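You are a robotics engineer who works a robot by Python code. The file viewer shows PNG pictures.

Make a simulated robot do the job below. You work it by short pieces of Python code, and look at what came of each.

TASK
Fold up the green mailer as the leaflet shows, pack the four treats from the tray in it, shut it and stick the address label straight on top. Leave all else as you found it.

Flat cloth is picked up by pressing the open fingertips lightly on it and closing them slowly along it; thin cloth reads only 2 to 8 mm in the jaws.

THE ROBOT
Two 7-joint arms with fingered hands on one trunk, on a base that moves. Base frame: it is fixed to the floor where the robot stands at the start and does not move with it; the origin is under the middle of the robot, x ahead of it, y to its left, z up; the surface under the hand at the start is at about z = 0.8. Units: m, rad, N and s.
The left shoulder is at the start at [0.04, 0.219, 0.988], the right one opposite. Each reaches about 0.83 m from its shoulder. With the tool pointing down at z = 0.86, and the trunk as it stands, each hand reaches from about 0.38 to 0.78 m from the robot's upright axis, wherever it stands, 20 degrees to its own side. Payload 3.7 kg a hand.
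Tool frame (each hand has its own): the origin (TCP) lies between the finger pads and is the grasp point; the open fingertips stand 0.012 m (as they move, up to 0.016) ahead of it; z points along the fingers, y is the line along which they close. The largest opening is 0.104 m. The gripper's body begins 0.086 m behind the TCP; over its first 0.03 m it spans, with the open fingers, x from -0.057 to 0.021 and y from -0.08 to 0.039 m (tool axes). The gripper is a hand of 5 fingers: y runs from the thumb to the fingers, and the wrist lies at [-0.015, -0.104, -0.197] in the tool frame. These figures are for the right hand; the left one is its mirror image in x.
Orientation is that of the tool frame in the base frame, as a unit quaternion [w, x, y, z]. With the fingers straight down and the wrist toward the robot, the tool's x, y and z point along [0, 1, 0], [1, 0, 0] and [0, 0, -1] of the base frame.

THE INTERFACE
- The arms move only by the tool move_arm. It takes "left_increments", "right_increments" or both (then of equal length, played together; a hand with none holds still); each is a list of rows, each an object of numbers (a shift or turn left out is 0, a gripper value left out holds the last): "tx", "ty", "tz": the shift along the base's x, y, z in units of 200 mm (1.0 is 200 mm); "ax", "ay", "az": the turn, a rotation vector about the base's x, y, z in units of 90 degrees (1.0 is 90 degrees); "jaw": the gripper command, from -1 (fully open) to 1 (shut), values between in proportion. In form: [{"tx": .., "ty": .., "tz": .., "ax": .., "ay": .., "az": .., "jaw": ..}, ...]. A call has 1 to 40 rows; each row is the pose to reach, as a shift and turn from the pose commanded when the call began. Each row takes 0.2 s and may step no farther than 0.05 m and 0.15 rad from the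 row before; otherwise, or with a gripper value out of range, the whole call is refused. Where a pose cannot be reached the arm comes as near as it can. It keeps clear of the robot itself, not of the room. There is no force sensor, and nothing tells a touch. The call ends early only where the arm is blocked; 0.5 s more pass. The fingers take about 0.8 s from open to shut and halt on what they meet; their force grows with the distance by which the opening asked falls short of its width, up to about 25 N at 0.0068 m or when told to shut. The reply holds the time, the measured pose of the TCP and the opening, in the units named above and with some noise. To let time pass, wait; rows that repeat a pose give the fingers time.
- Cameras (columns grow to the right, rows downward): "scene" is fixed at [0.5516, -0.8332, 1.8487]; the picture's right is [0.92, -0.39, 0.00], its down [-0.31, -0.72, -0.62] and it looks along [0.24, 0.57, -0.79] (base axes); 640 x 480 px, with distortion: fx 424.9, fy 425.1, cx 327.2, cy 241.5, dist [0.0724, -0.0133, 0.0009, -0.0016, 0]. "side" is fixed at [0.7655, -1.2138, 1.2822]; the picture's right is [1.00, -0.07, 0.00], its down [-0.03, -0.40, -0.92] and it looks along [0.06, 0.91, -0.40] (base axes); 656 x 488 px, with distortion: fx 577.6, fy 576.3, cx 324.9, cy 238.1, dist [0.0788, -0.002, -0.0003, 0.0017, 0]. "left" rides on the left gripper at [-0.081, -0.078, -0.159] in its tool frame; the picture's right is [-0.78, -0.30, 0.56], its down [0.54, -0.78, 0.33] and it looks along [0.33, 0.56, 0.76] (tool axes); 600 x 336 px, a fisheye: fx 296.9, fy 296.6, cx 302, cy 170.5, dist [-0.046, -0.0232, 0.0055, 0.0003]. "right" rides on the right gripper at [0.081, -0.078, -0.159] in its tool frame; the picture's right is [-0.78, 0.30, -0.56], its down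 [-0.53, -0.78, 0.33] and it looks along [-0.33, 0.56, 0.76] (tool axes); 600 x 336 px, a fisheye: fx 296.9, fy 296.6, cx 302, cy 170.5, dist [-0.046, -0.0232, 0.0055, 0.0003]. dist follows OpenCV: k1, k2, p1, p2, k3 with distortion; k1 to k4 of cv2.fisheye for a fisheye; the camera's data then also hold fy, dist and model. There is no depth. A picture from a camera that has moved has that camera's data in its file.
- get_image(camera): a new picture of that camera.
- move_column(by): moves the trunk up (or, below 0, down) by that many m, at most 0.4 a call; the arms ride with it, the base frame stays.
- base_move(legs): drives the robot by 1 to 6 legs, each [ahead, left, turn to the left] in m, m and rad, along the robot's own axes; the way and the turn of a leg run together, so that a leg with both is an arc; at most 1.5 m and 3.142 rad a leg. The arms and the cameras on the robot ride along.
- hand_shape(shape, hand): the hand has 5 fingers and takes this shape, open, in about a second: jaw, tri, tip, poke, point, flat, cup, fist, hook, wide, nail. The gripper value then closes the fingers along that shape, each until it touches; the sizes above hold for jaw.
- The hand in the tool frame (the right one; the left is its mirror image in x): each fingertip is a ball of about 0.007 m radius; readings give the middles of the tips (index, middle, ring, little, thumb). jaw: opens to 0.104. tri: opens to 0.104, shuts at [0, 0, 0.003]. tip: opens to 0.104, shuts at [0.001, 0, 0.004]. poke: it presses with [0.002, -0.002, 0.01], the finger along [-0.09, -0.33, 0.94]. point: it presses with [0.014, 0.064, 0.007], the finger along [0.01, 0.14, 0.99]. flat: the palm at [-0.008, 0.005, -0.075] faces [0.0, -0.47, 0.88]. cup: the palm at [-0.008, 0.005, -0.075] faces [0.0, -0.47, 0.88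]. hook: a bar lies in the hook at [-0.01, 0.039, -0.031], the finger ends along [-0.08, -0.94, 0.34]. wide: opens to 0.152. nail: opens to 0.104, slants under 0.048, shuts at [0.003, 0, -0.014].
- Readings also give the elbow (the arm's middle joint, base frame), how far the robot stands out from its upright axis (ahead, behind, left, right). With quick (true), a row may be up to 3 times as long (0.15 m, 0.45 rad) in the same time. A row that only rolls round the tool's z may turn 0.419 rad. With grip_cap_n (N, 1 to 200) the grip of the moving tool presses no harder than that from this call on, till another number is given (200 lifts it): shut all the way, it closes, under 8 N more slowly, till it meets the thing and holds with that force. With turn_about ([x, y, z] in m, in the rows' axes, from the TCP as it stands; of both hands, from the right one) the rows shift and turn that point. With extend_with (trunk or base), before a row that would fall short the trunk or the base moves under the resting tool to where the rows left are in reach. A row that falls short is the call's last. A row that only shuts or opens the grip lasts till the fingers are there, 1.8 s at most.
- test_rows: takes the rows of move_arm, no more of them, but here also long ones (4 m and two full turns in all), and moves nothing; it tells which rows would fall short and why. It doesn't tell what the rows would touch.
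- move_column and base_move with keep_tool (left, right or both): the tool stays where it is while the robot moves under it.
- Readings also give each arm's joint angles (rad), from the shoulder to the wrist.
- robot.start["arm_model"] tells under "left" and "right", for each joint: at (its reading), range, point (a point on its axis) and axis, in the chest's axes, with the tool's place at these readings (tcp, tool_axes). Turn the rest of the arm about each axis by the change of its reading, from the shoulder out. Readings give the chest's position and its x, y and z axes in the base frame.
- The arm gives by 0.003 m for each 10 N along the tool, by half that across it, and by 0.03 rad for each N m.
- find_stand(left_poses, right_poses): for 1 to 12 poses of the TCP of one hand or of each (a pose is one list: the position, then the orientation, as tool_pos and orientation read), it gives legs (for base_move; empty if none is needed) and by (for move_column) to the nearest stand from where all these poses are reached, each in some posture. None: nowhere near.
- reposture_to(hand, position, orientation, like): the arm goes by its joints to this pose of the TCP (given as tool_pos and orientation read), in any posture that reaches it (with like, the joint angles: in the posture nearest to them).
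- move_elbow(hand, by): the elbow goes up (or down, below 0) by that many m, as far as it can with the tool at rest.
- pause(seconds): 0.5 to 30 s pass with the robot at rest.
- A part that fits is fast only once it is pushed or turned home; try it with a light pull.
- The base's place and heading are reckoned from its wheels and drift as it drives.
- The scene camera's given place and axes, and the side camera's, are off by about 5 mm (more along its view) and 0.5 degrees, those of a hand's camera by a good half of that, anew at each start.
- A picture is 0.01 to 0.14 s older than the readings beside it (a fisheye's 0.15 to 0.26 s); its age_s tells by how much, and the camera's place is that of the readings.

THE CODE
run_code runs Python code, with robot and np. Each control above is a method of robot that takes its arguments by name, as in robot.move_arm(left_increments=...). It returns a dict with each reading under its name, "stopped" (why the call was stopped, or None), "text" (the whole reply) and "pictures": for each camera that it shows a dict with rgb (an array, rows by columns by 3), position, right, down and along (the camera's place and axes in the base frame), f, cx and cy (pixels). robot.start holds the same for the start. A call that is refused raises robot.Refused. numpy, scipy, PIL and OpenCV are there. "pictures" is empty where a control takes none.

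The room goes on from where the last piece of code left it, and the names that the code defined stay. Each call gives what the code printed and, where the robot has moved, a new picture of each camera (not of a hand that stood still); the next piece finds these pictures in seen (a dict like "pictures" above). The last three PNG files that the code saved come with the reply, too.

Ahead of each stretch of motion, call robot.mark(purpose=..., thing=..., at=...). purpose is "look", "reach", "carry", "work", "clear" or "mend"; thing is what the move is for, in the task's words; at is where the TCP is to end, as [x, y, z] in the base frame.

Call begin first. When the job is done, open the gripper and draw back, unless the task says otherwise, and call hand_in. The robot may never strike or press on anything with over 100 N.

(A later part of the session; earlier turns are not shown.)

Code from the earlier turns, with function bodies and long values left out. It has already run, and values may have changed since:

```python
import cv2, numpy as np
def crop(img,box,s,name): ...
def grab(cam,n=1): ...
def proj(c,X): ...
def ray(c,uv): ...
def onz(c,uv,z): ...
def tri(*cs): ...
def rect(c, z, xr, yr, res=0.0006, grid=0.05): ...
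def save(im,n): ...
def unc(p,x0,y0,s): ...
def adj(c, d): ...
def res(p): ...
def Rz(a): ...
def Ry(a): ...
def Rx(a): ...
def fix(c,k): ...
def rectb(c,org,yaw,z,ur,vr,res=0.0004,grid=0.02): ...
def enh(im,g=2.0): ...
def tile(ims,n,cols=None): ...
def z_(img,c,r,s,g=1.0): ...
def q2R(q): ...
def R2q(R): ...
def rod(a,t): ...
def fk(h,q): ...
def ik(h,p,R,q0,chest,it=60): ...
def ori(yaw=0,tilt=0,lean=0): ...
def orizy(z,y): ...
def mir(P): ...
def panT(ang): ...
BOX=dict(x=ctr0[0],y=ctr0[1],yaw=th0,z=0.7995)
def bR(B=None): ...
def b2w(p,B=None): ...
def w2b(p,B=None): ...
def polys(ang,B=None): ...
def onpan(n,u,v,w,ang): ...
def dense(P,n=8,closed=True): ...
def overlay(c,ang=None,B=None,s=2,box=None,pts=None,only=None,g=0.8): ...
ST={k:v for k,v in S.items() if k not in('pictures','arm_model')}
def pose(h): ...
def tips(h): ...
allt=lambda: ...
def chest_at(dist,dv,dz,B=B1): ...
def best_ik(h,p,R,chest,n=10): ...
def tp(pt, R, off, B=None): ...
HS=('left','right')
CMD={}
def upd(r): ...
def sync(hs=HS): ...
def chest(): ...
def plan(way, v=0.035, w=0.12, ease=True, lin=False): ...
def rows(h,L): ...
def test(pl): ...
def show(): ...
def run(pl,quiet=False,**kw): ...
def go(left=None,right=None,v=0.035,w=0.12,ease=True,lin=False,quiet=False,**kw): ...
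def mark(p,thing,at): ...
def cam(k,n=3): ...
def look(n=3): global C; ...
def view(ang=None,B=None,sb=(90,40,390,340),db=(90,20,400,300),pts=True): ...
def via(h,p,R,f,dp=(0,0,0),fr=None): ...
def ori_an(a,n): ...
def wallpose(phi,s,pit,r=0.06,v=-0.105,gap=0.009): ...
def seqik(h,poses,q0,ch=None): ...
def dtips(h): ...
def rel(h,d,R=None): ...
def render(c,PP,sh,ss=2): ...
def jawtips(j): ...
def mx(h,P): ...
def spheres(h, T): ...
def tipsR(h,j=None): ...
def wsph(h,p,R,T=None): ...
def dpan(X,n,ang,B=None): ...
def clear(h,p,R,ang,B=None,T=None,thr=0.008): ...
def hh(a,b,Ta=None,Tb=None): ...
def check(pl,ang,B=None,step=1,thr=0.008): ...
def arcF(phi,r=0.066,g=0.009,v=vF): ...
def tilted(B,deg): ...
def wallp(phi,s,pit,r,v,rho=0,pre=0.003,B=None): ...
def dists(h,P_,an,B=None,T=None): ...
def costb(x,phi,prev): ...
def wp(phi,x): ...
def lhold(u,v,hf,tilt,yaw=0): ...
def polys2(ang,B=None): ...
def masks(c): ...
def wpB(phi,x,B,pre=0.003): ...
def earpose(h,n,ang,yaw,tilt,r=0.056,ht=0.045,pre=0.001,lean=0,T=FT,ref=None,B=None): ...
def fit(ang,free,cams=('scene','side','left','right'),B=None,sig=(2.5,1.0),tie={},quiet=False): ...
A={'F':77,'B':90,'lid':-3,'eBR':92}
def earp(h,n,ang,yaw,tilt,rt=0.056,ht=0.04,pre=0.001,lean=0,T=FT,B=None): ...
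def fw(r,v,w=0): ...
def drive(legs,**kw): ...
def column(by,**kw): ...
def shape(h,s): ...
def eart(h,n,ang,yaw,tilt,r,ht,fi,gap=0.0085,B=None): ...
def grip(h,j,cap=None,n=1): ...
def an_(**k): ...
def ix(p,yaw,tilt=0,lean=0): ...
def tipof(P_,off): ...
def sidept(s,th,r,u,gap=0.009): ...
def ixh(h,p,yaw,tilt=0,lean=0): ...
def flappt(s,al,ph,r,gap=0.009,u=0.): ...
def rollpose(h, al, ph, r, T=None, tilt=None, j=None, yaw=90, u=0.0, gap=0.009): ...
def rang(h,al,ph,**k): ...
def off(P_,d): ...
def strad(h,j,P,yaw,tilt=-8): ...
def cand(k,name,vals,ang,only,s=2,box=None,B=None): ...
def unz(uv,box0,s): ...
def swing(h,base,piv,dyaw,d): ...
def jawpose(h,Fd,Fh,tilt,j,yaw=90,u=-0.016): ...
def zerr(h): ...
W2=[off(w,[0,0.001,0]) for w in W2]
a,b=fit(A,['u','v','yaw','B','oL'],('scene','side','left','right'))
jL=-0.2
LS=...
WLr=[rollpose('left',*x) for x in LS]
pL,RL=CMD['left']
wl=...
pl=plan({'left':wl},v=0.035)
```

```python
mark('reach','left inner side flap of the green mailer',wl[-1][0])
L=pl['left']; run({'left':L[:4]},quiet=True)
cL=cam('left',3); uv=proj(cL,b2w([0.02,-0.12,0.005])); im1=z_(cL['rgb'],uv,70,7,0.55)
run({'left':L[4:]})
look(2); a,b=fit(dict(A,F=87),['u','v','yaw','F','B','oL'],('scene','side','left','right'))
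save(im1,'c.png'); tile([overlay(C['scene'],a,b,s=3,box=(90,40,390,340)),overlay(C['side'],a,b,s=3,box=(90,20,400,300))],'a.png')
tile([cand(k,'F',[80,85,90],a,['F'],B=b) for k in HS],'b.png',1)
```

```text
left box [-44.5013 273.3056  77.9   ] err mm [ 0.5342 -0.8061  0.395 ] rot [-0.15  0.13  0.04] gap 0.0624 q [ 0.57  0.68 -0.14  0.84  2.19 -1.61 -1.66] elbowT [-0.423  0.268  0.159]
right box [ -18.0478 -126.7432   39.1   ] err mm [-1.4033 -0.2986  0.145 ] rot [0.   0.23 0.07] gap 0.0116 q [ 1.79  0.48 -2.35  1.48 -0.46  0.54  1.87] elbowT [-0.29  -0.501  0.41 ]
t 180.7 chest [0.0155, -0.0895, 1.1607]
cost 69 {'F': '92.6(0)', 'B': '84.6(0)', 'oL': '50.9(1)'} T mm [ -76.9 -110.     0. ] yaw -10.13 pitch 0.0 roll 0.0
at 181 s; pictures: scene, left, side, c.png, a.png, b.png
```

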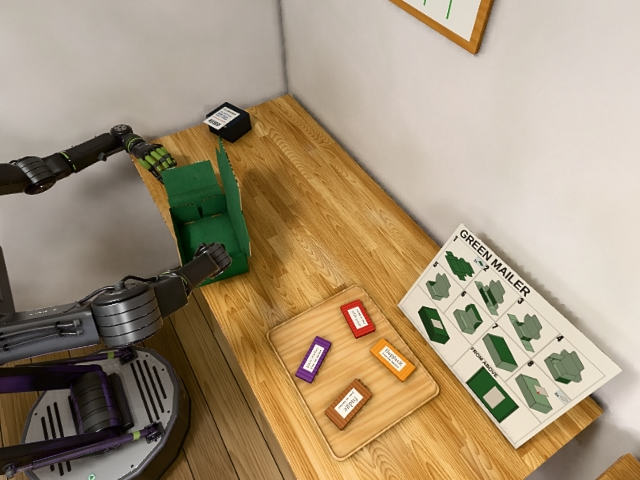

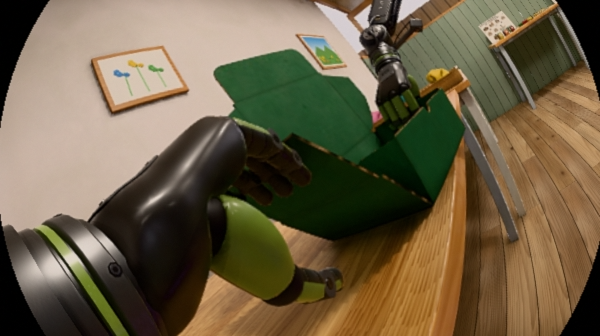

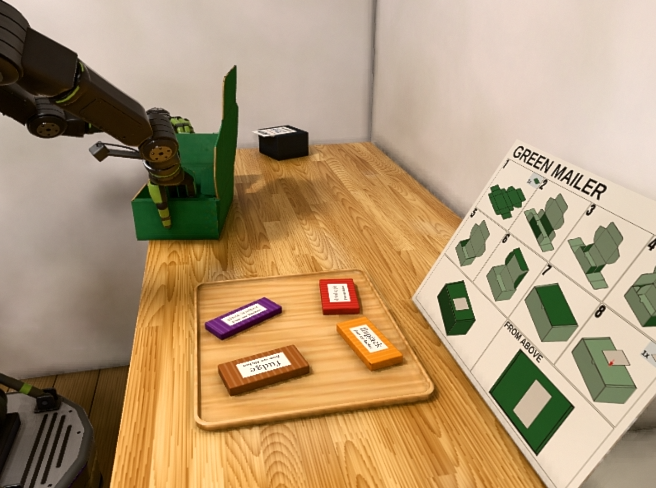

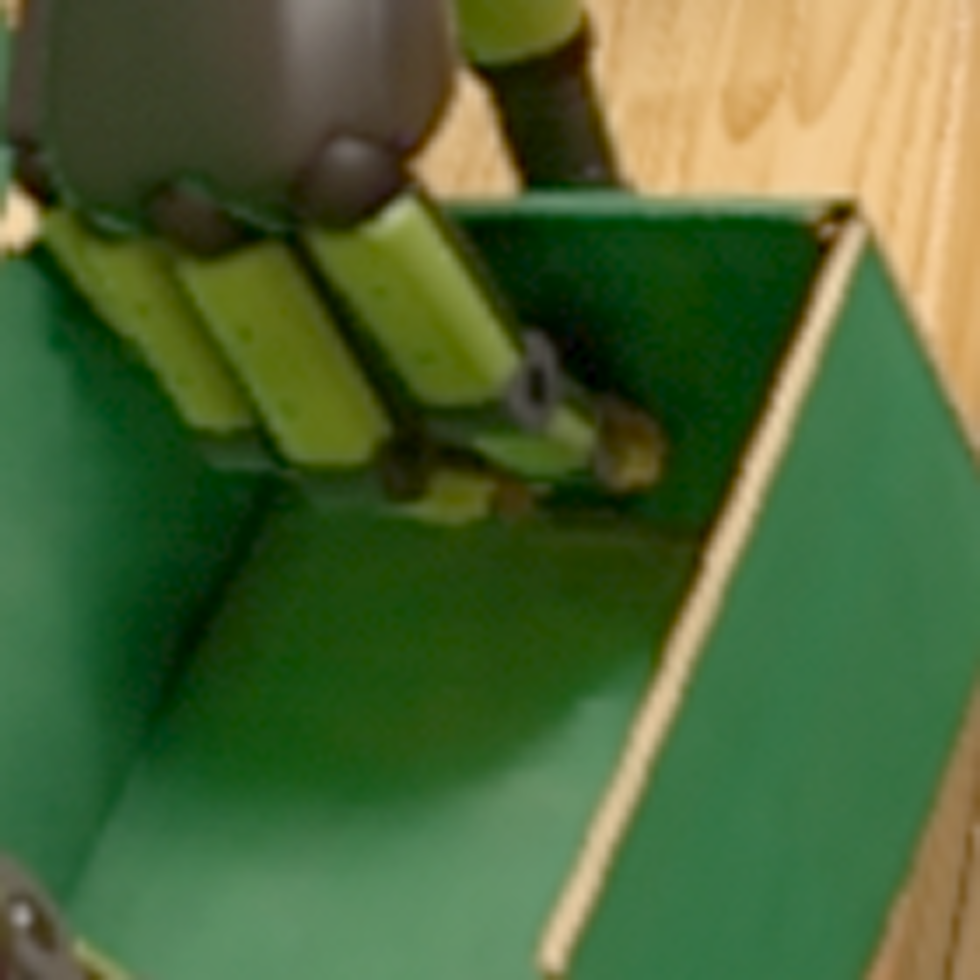

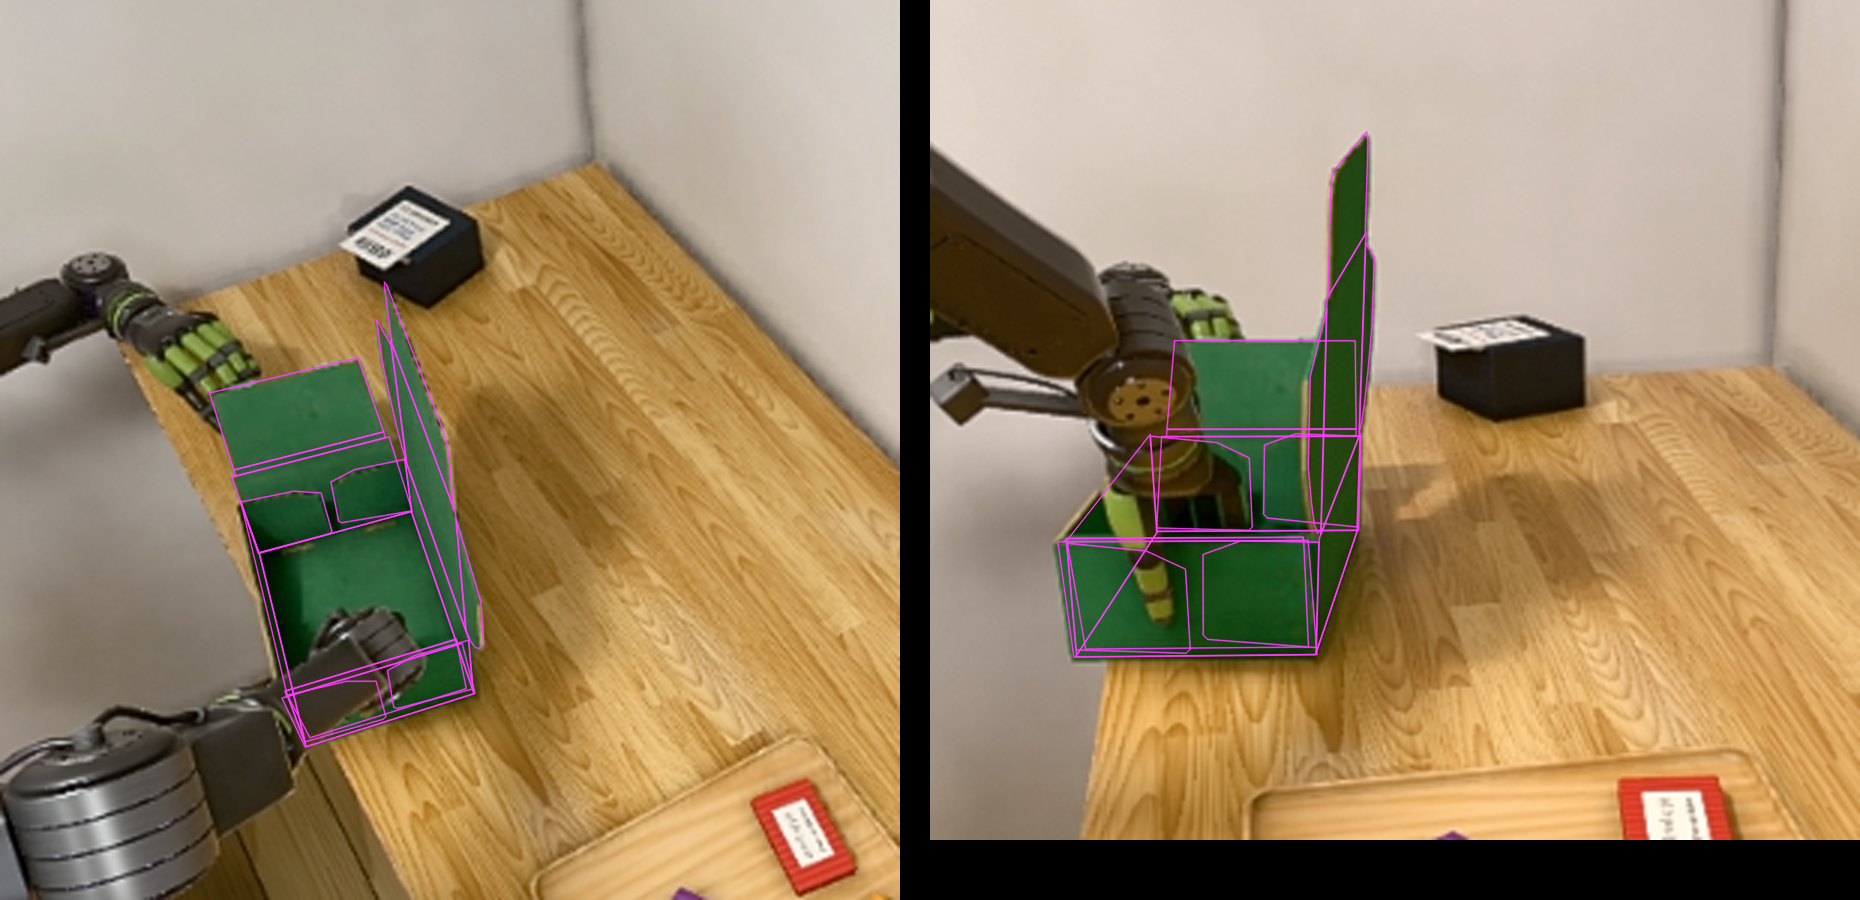

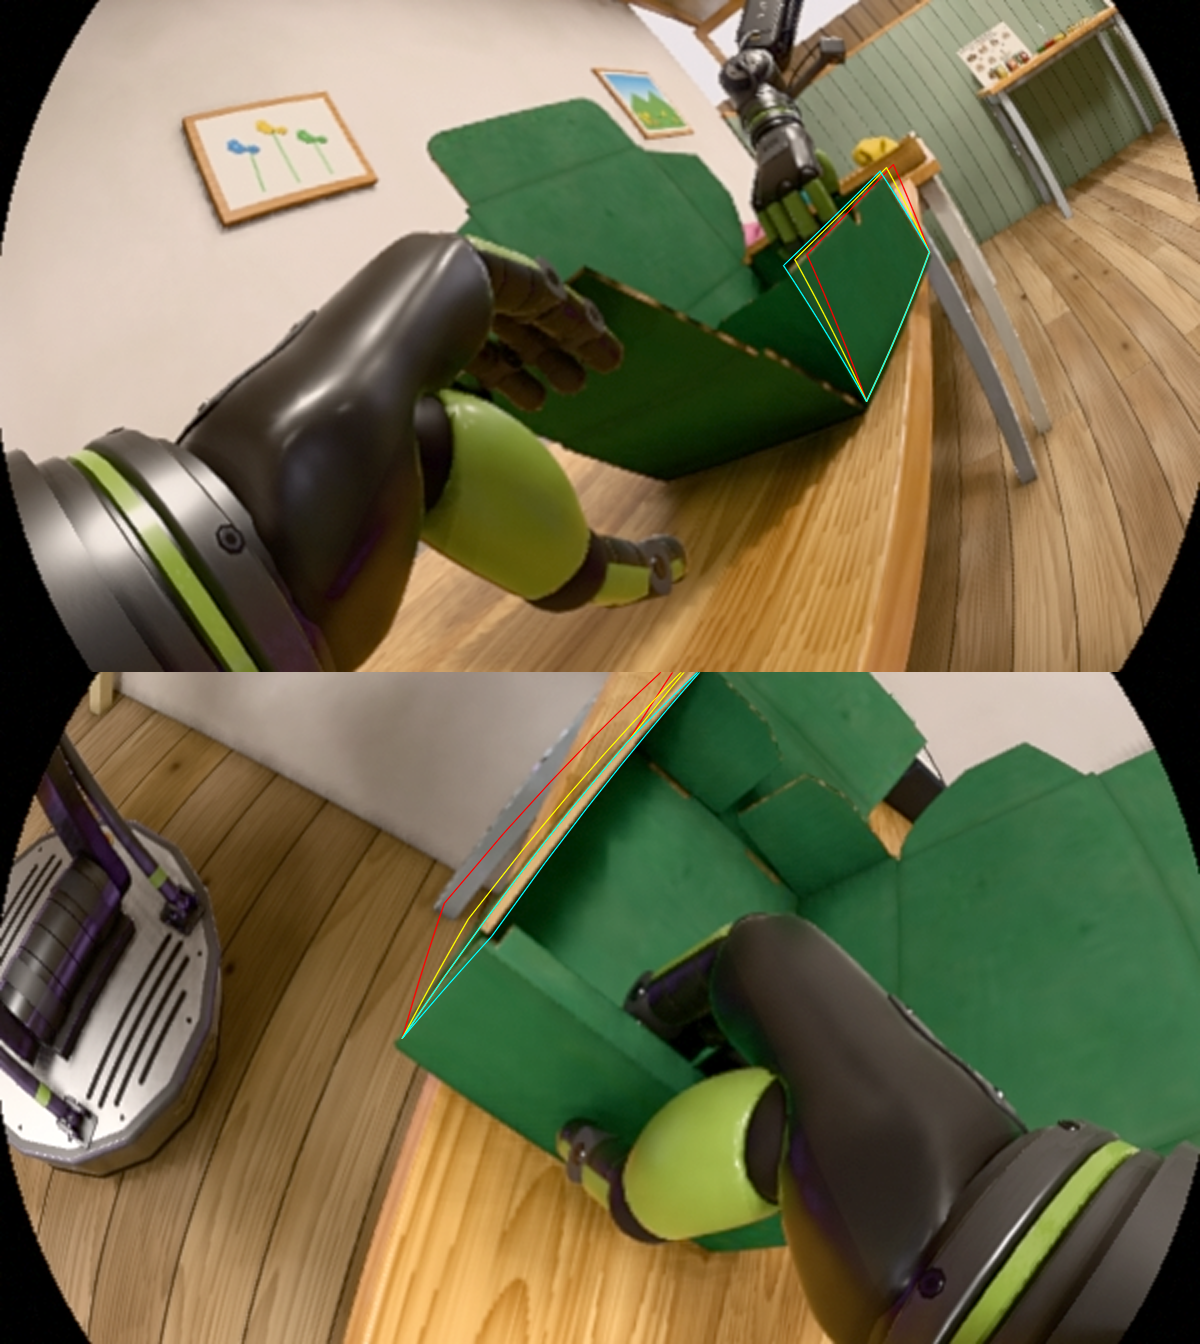

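```python
BOX.update(b); A.update(F=89,B=84.6,oL=51)
LS=[(52,0,0.064,None,50,jL,60,-0.028,0.011),(72,14,0.066,None,52,jL,69,-0.02),(90,32,0.066,None,50,jL,80,-0.015),(90,55,0.064,None,33,jL,86,-0.014),(90,75,0.061,None,19,jL,89,-0.014)]
WLr=[rollpose('left',*x) for x in LS]
pl=plan({'left':WLr},v=0.022,w=0.1); r=test(pl); seqik('left',[('w%d'%i,p[:2]) for i,p in enumerate(WLr)],ST['left_joint angles'])
if 'every row' in r['text']:
    mark('work','left inner side flap of the green mailer',WLr[-1][0]); run(pl,grip_cap_n=12)
    look(2); a,b=fit(rang('left',90,75,eBL=90,eFL=90),['u','v','yaw','B'],('scene','side','left','right')); view(a,b); print((w2b(tips('left'),b)*1000).round(0))
```

```text
TEST 15 rows: every row is in reach
left fingertips at the last pose, as now bent (base frame): [[0.521, 0.094, 0.915], [0.538, 0.094, 0.915], [0.554, 0.094, 0.919], [0.569, 0.096, 0.931], [0.528, 0.167, 0.891]]
w0       [ 0.63  0.65 -0.17  0.84  2.14 -1.53 -1.62] err 0.000 elb [-0.41  0.26  0.17] wr [-0.14  0.36  0.13]
w1       [ 0.71  0.58 -0.23  0.91  2.14 -1.57 -1.54] err 0.000 elb [-0.39  0.24  0.17] wr [-0.1   0.3   0.16]
w2       [ 0.82  0.46 -0.35  0.84  2.08 -1.64 -1.54] err 0.000 elb [-0.35  0.2   0.18] wr [-0.06  0.24  0.17]
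w3       [ 0.94  0.46 -0.51  0.9   1.91 -1.65 -1.47] err 0.000 elb [-0.33  0.2   0.2 ] wr [-0.04  0.2   0.22]
w4       [ 1.01  0.46 -0.63  0.98  1.76 -1.64 -1.4 ] err 0.000 elb [-0.32  0.2   0.22] wr [-0.03  0.16  0.26]
left box [-15.8972 104.3225 106.    ] err mm [ 1.2538 -0.9025  1.8002] rot [-0.12  0.17  0.38] gap 0.0635 q [ 1.    0.47 -0.64  1.01  1.77 -1.63 -1.37] elbowT [-0.325  0.202  0.213]
right box [ -16.6625 -131.0123   38.8   ] err mm [-0.1528 -1.2555 -0.155 ] rot [-0.01  0.23  0.07] gap 0.0107 q [ 1.79  0.48 -2.35  1.48 -0.46  0.54  1.87] elbowT [-0.293 -0.502  0.407]
t 184.1 chest [0.0157, -0.0893, 1.1594]
cost 155 {'B': '85.0(0)'} T mm [ -74.6 -112.3    0. ] yaw -10.83 pitch 0.0 roll 0.0
[[-24.  68. 115.]
 [ -8.  68. 115.]
 [  8.  71. 119.]
 [ 24.  71. 131.]
 [-22. 142.  90.]]
at 184 s; pictures: scene, left, side, a.png, b.png
```

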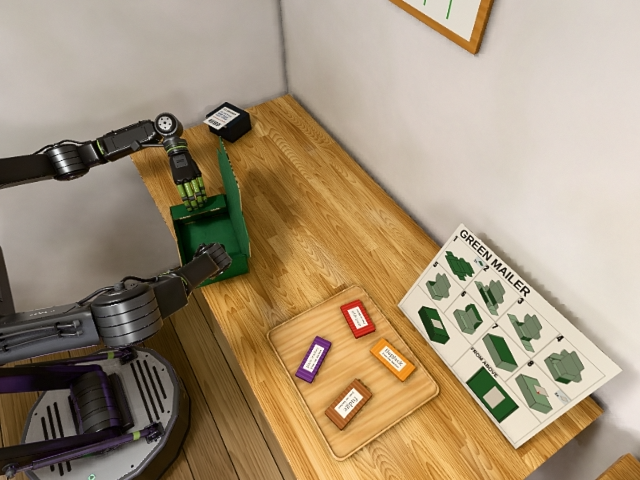

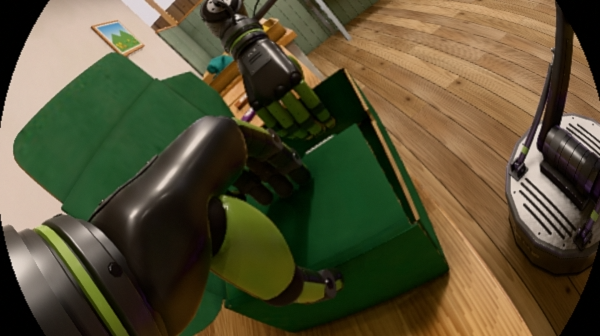

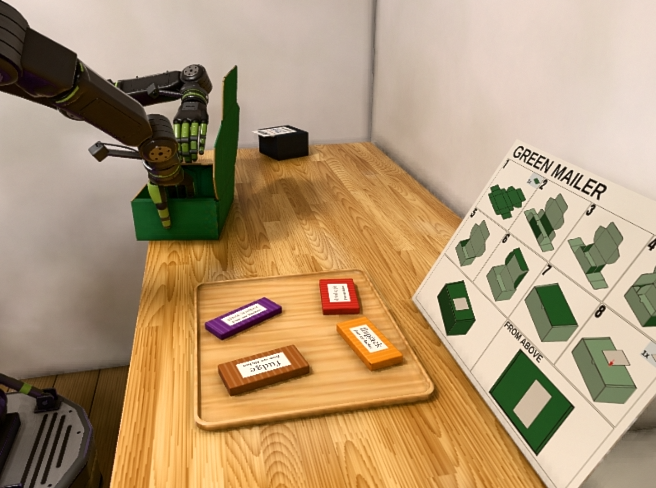

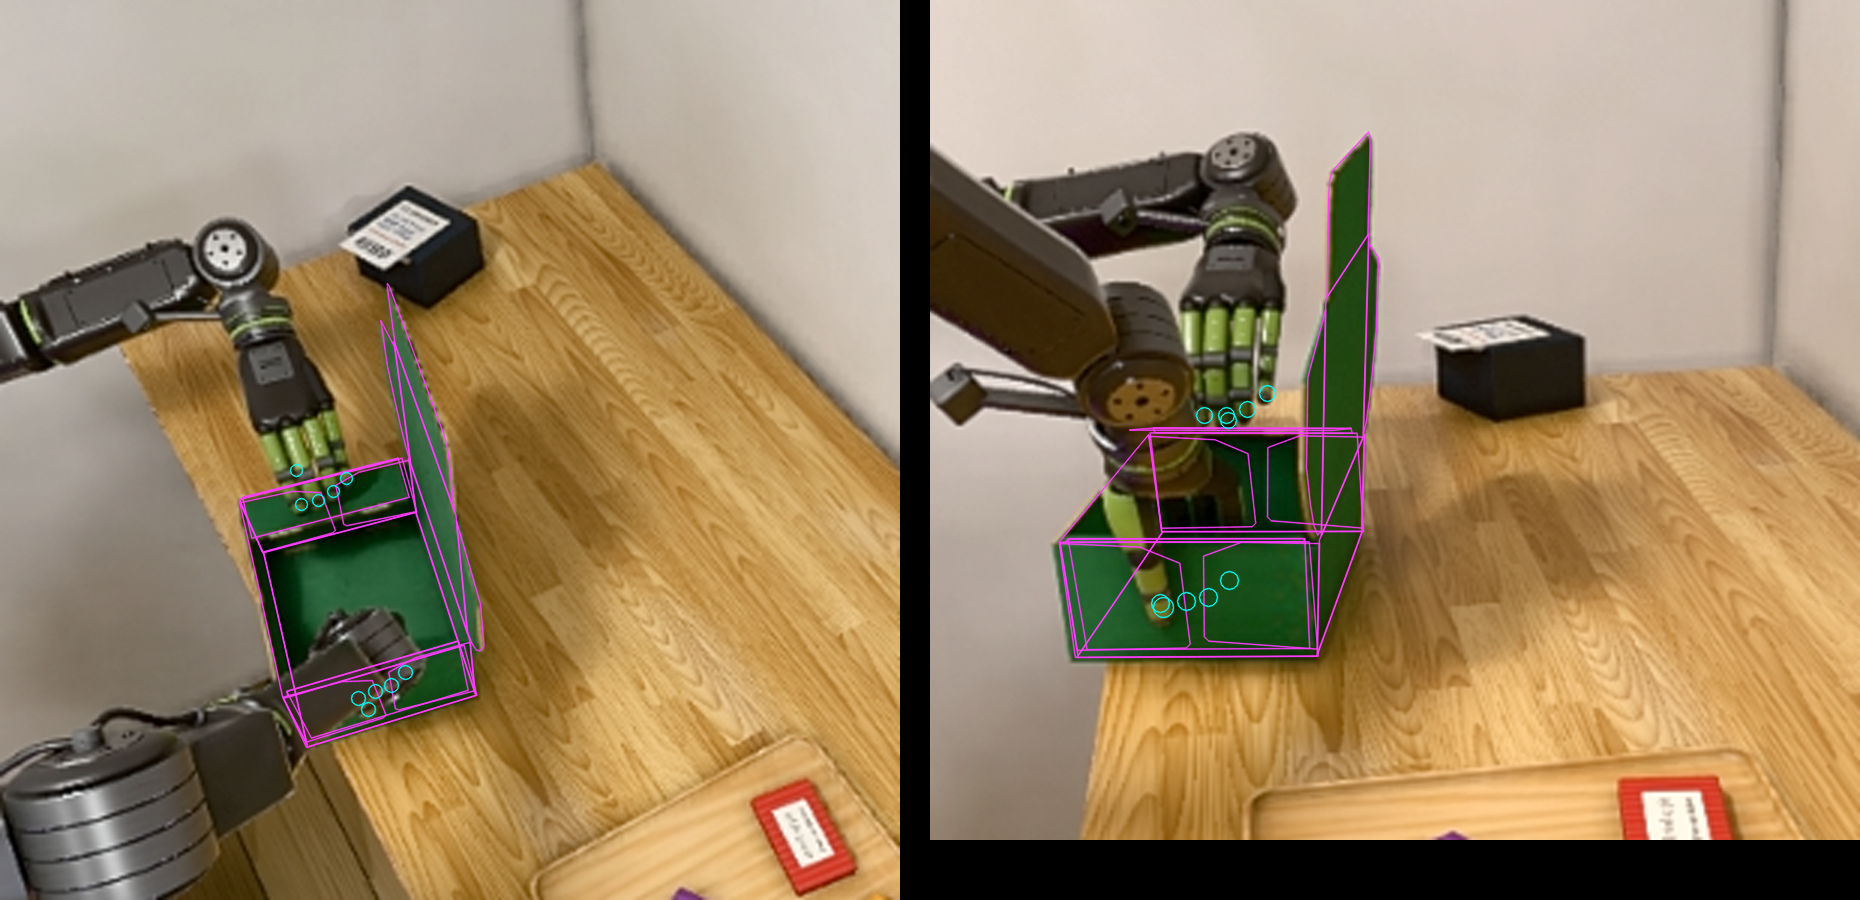

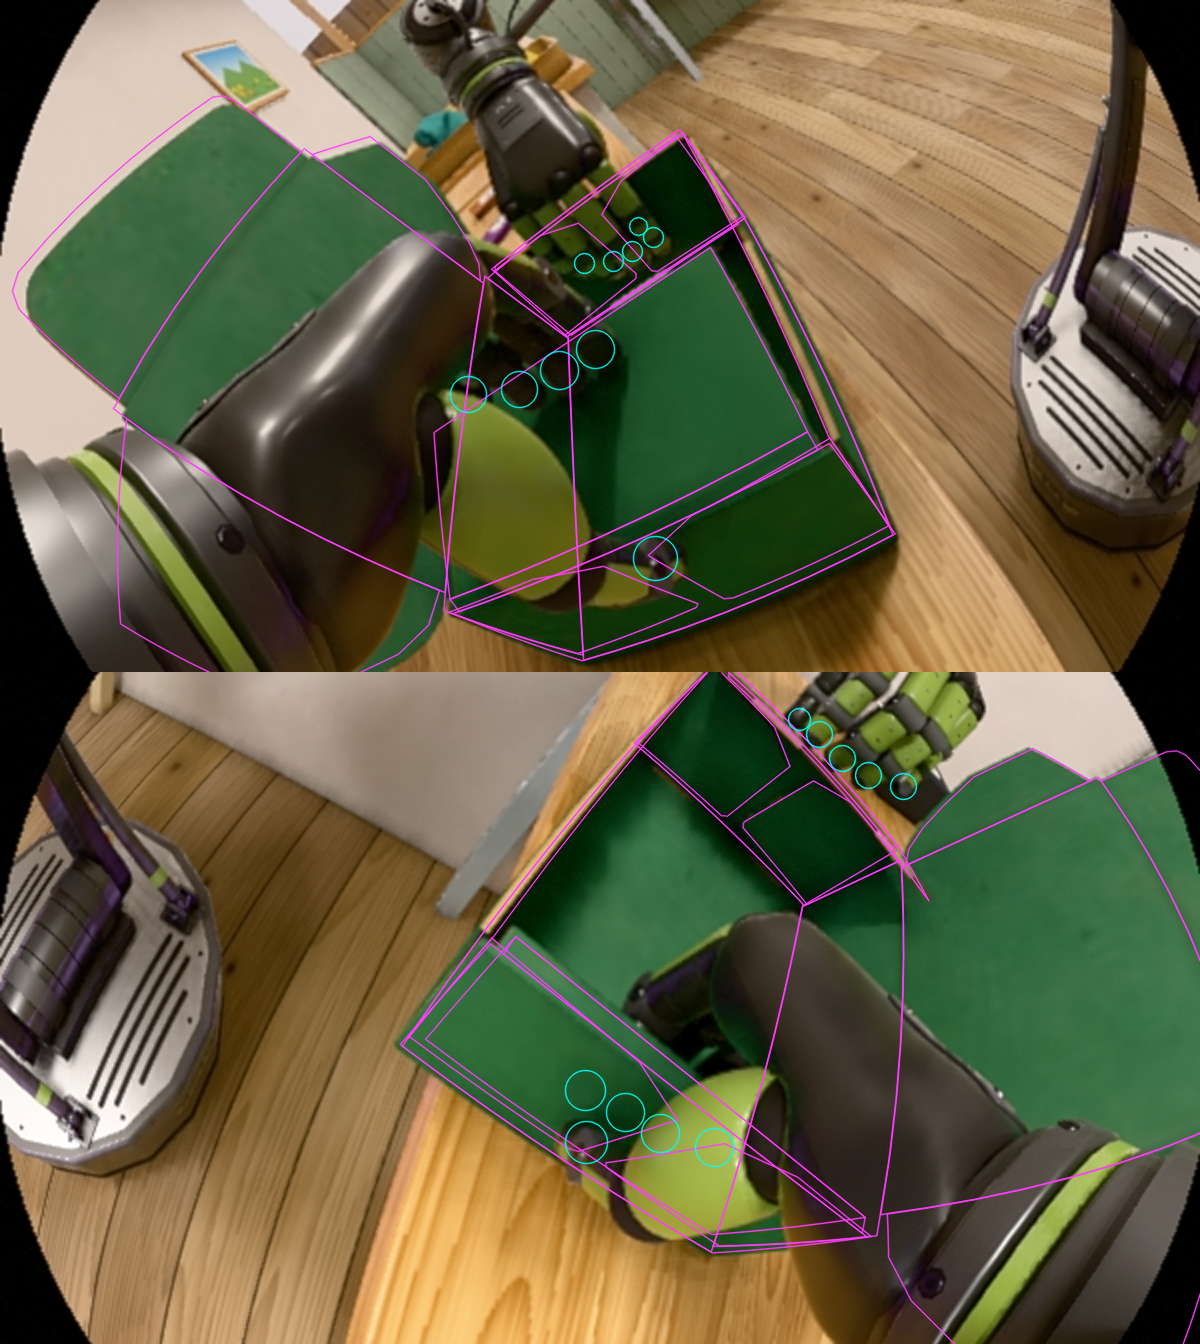

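```python
g1=[jawpose('left',-0.0635,0.097,13,jL,90,-0.014),jawpose('left',-0.0645,0.083,11.5,jL,90,-0.014)]
g2=[jawpose('left',-0.0655,0.067,10,jL,90,-0.014),jawpose('left',-0.066,0.052,8.5,jL,90,-0.014)]
mark('work','left inner side flap of the green mailer',g2[-1][0])
for g in (g1,g2):
    go(left=g,v=0.012,quiet=True); print('zerr',zerr('left'))
    if zerr('left')>0.0045: break
show(); print((w2b(tips('left'))*1000).round(0))
look(2); view(rang('left',89,128,eFL=90,eBL=90))
```

```text
zerr 0.0010901336876399936
zerr 0.0002869608107120003
left box [-16.4647 100.003   50.3   ] err mm [ 0.0353 -0.8243  0.287 ] rot [-0.34  0.2  -0.09] gap 0.0618 q [ 0.98  0.43 -0.73  1.01  1.61 -1.57 -1.4 ] elbowT [-0.328  0.192  0.209]
right box [ -16.6625 -131.0123   38.7   ] err mm [-0.1528 -1.2555 -0.255 ] rot [-0.01  0.23  0.07] gap 0.0107 q [ 1.79  0.48 -2.35  1.48 -0.46  0.54  1.87] elbowT [-0.293 -0.502  0.407]
t 186.5 chest [0.0157, -0.0892, 1.1594]
[[-22.  62.  52.]
 [ -6.  62.  52.]
 [ 10.  62.  57.]
 [ 26.  60.  68.]
 [-17. 139.  41.]]
at 187 s; pictures: scene, left, side, a.png, b.png
```

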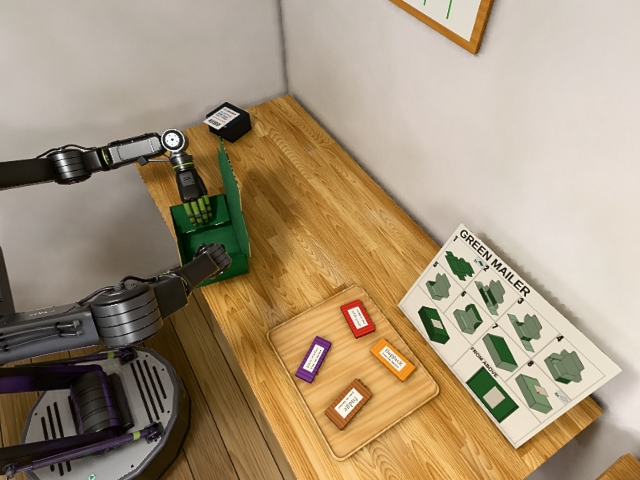

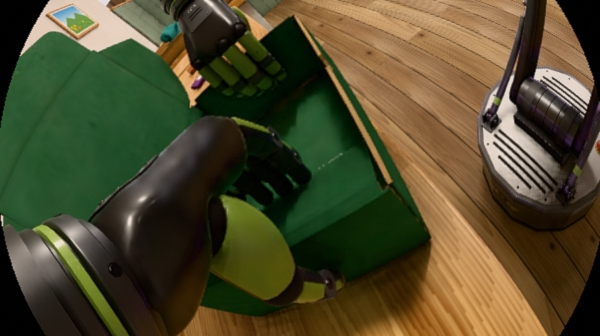

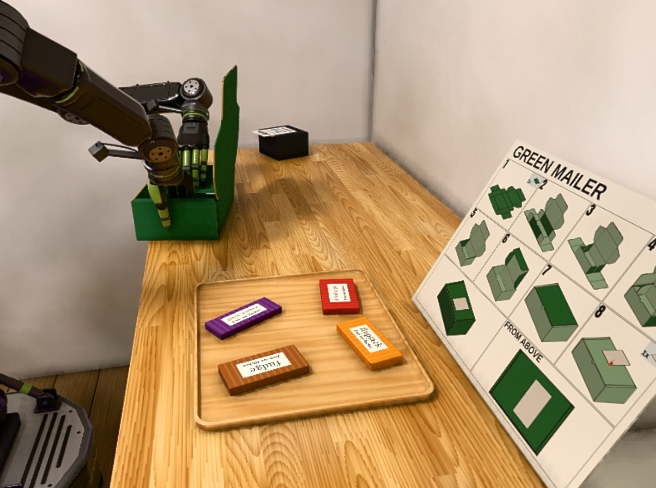

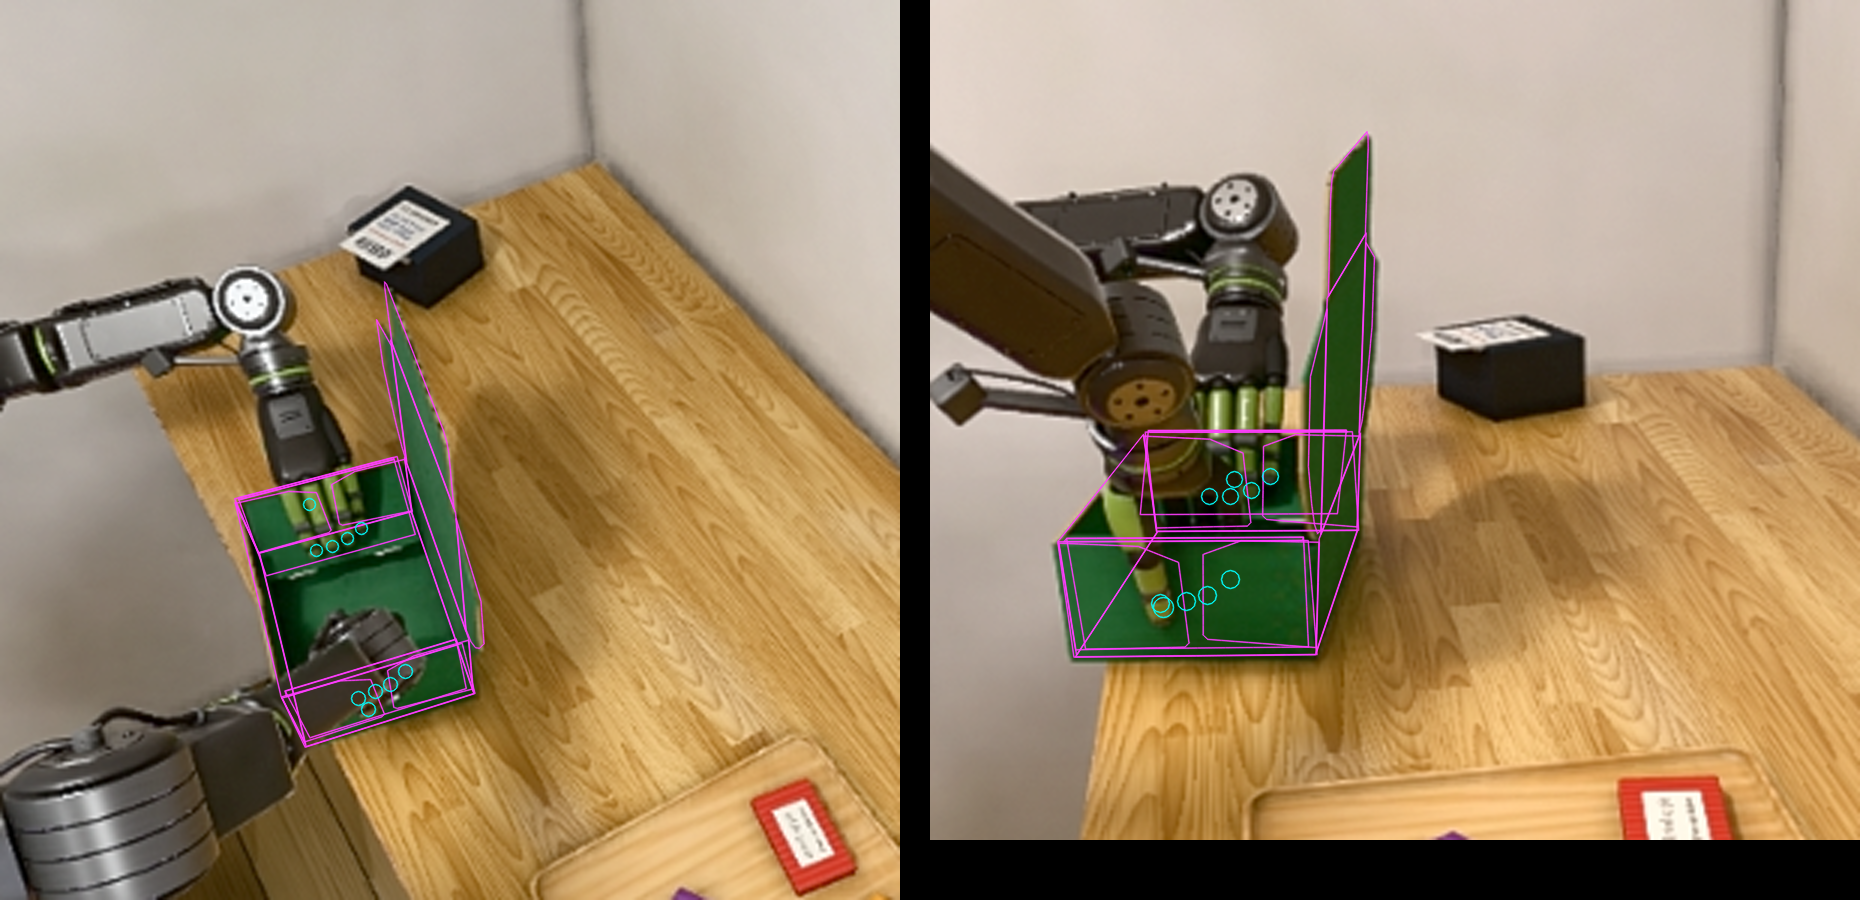

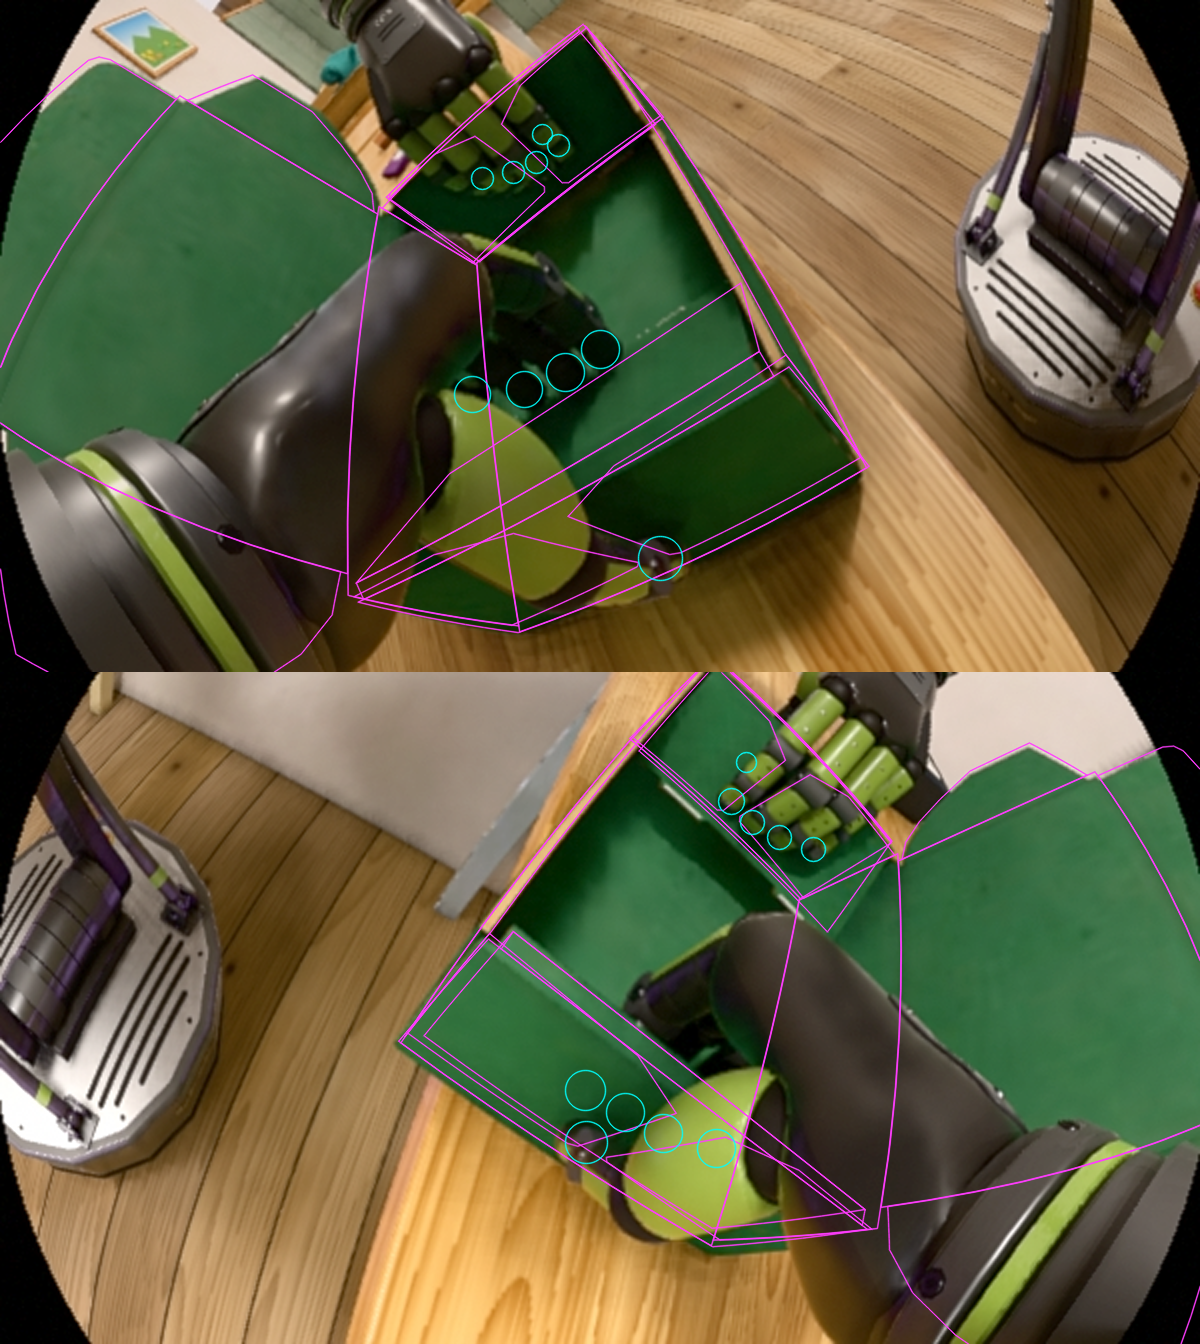

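```python
W2=[jawpose('left',-0.0470,0.043,5.5,0.2,90,-0.013),jawpose('left',-0.0293,0.036,2.5,0.55,90,-0.012),jawpose('left',-0.0160,0.033,0,0.82,90,-0.012)]
mark('work','left inner side flap of the green mailer',W2[-1][0])
run(plan({'left':W2},v=0.005),quiet=True,grip_cap_n=14); print(ST['left_finger_gap'])
grip('left',1,200,n=2); show(); print((w2b(tips('left'))*1000).round(0))
A.update(oL=90,sL=90,iL=90,eFL=90,eBL=90)
look(3); view(A)
uv=proj(C['right'],b2w([0,0.12,0.005])); uv2=proj(C['left'],b2w([0,-0.12,0.005]))
tile([z_(C['right']['rgb'],uv,65,7,0.55),z_(C['left']['rgb'],uv2,65,7,0.55)],'c.png')
```

```text
0.0365
left gap 0.0159
left box [-14.8129 124.3653  36.7   ] err mm [-0.3129  0.1853 -0.255 ] rot [-0.11 -0.   -0.19] gap 0.0159 q [ 1.01  0.44 -0.79  1.02  1.52 -1.57 -1.38] elbowT [-0.321  0.196  0.214]
right box [ -16.3412 -131.7027   39.2   ] err mm [ 0.1685 -1.9459  0.245 ] rot [-0.13  0.34 -0.05] gap 0.0107 q [ 1.79  0.48 -2.35  1.48 -0.46  0.54  1.87] elbowT [-0.294 -0.503  0.408]
t 190.2 chest [0.0159, -0.089, 1.1594]
[[-21. 112.  34.]
 [ -4. 112.  34.]
 [ 12. 105.  38.]
 [ 28. 110.  49.]
 [-15. 132.  37.]]
at 190 s; pictures: scene, left, side, a.png, b.png, c.png
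```

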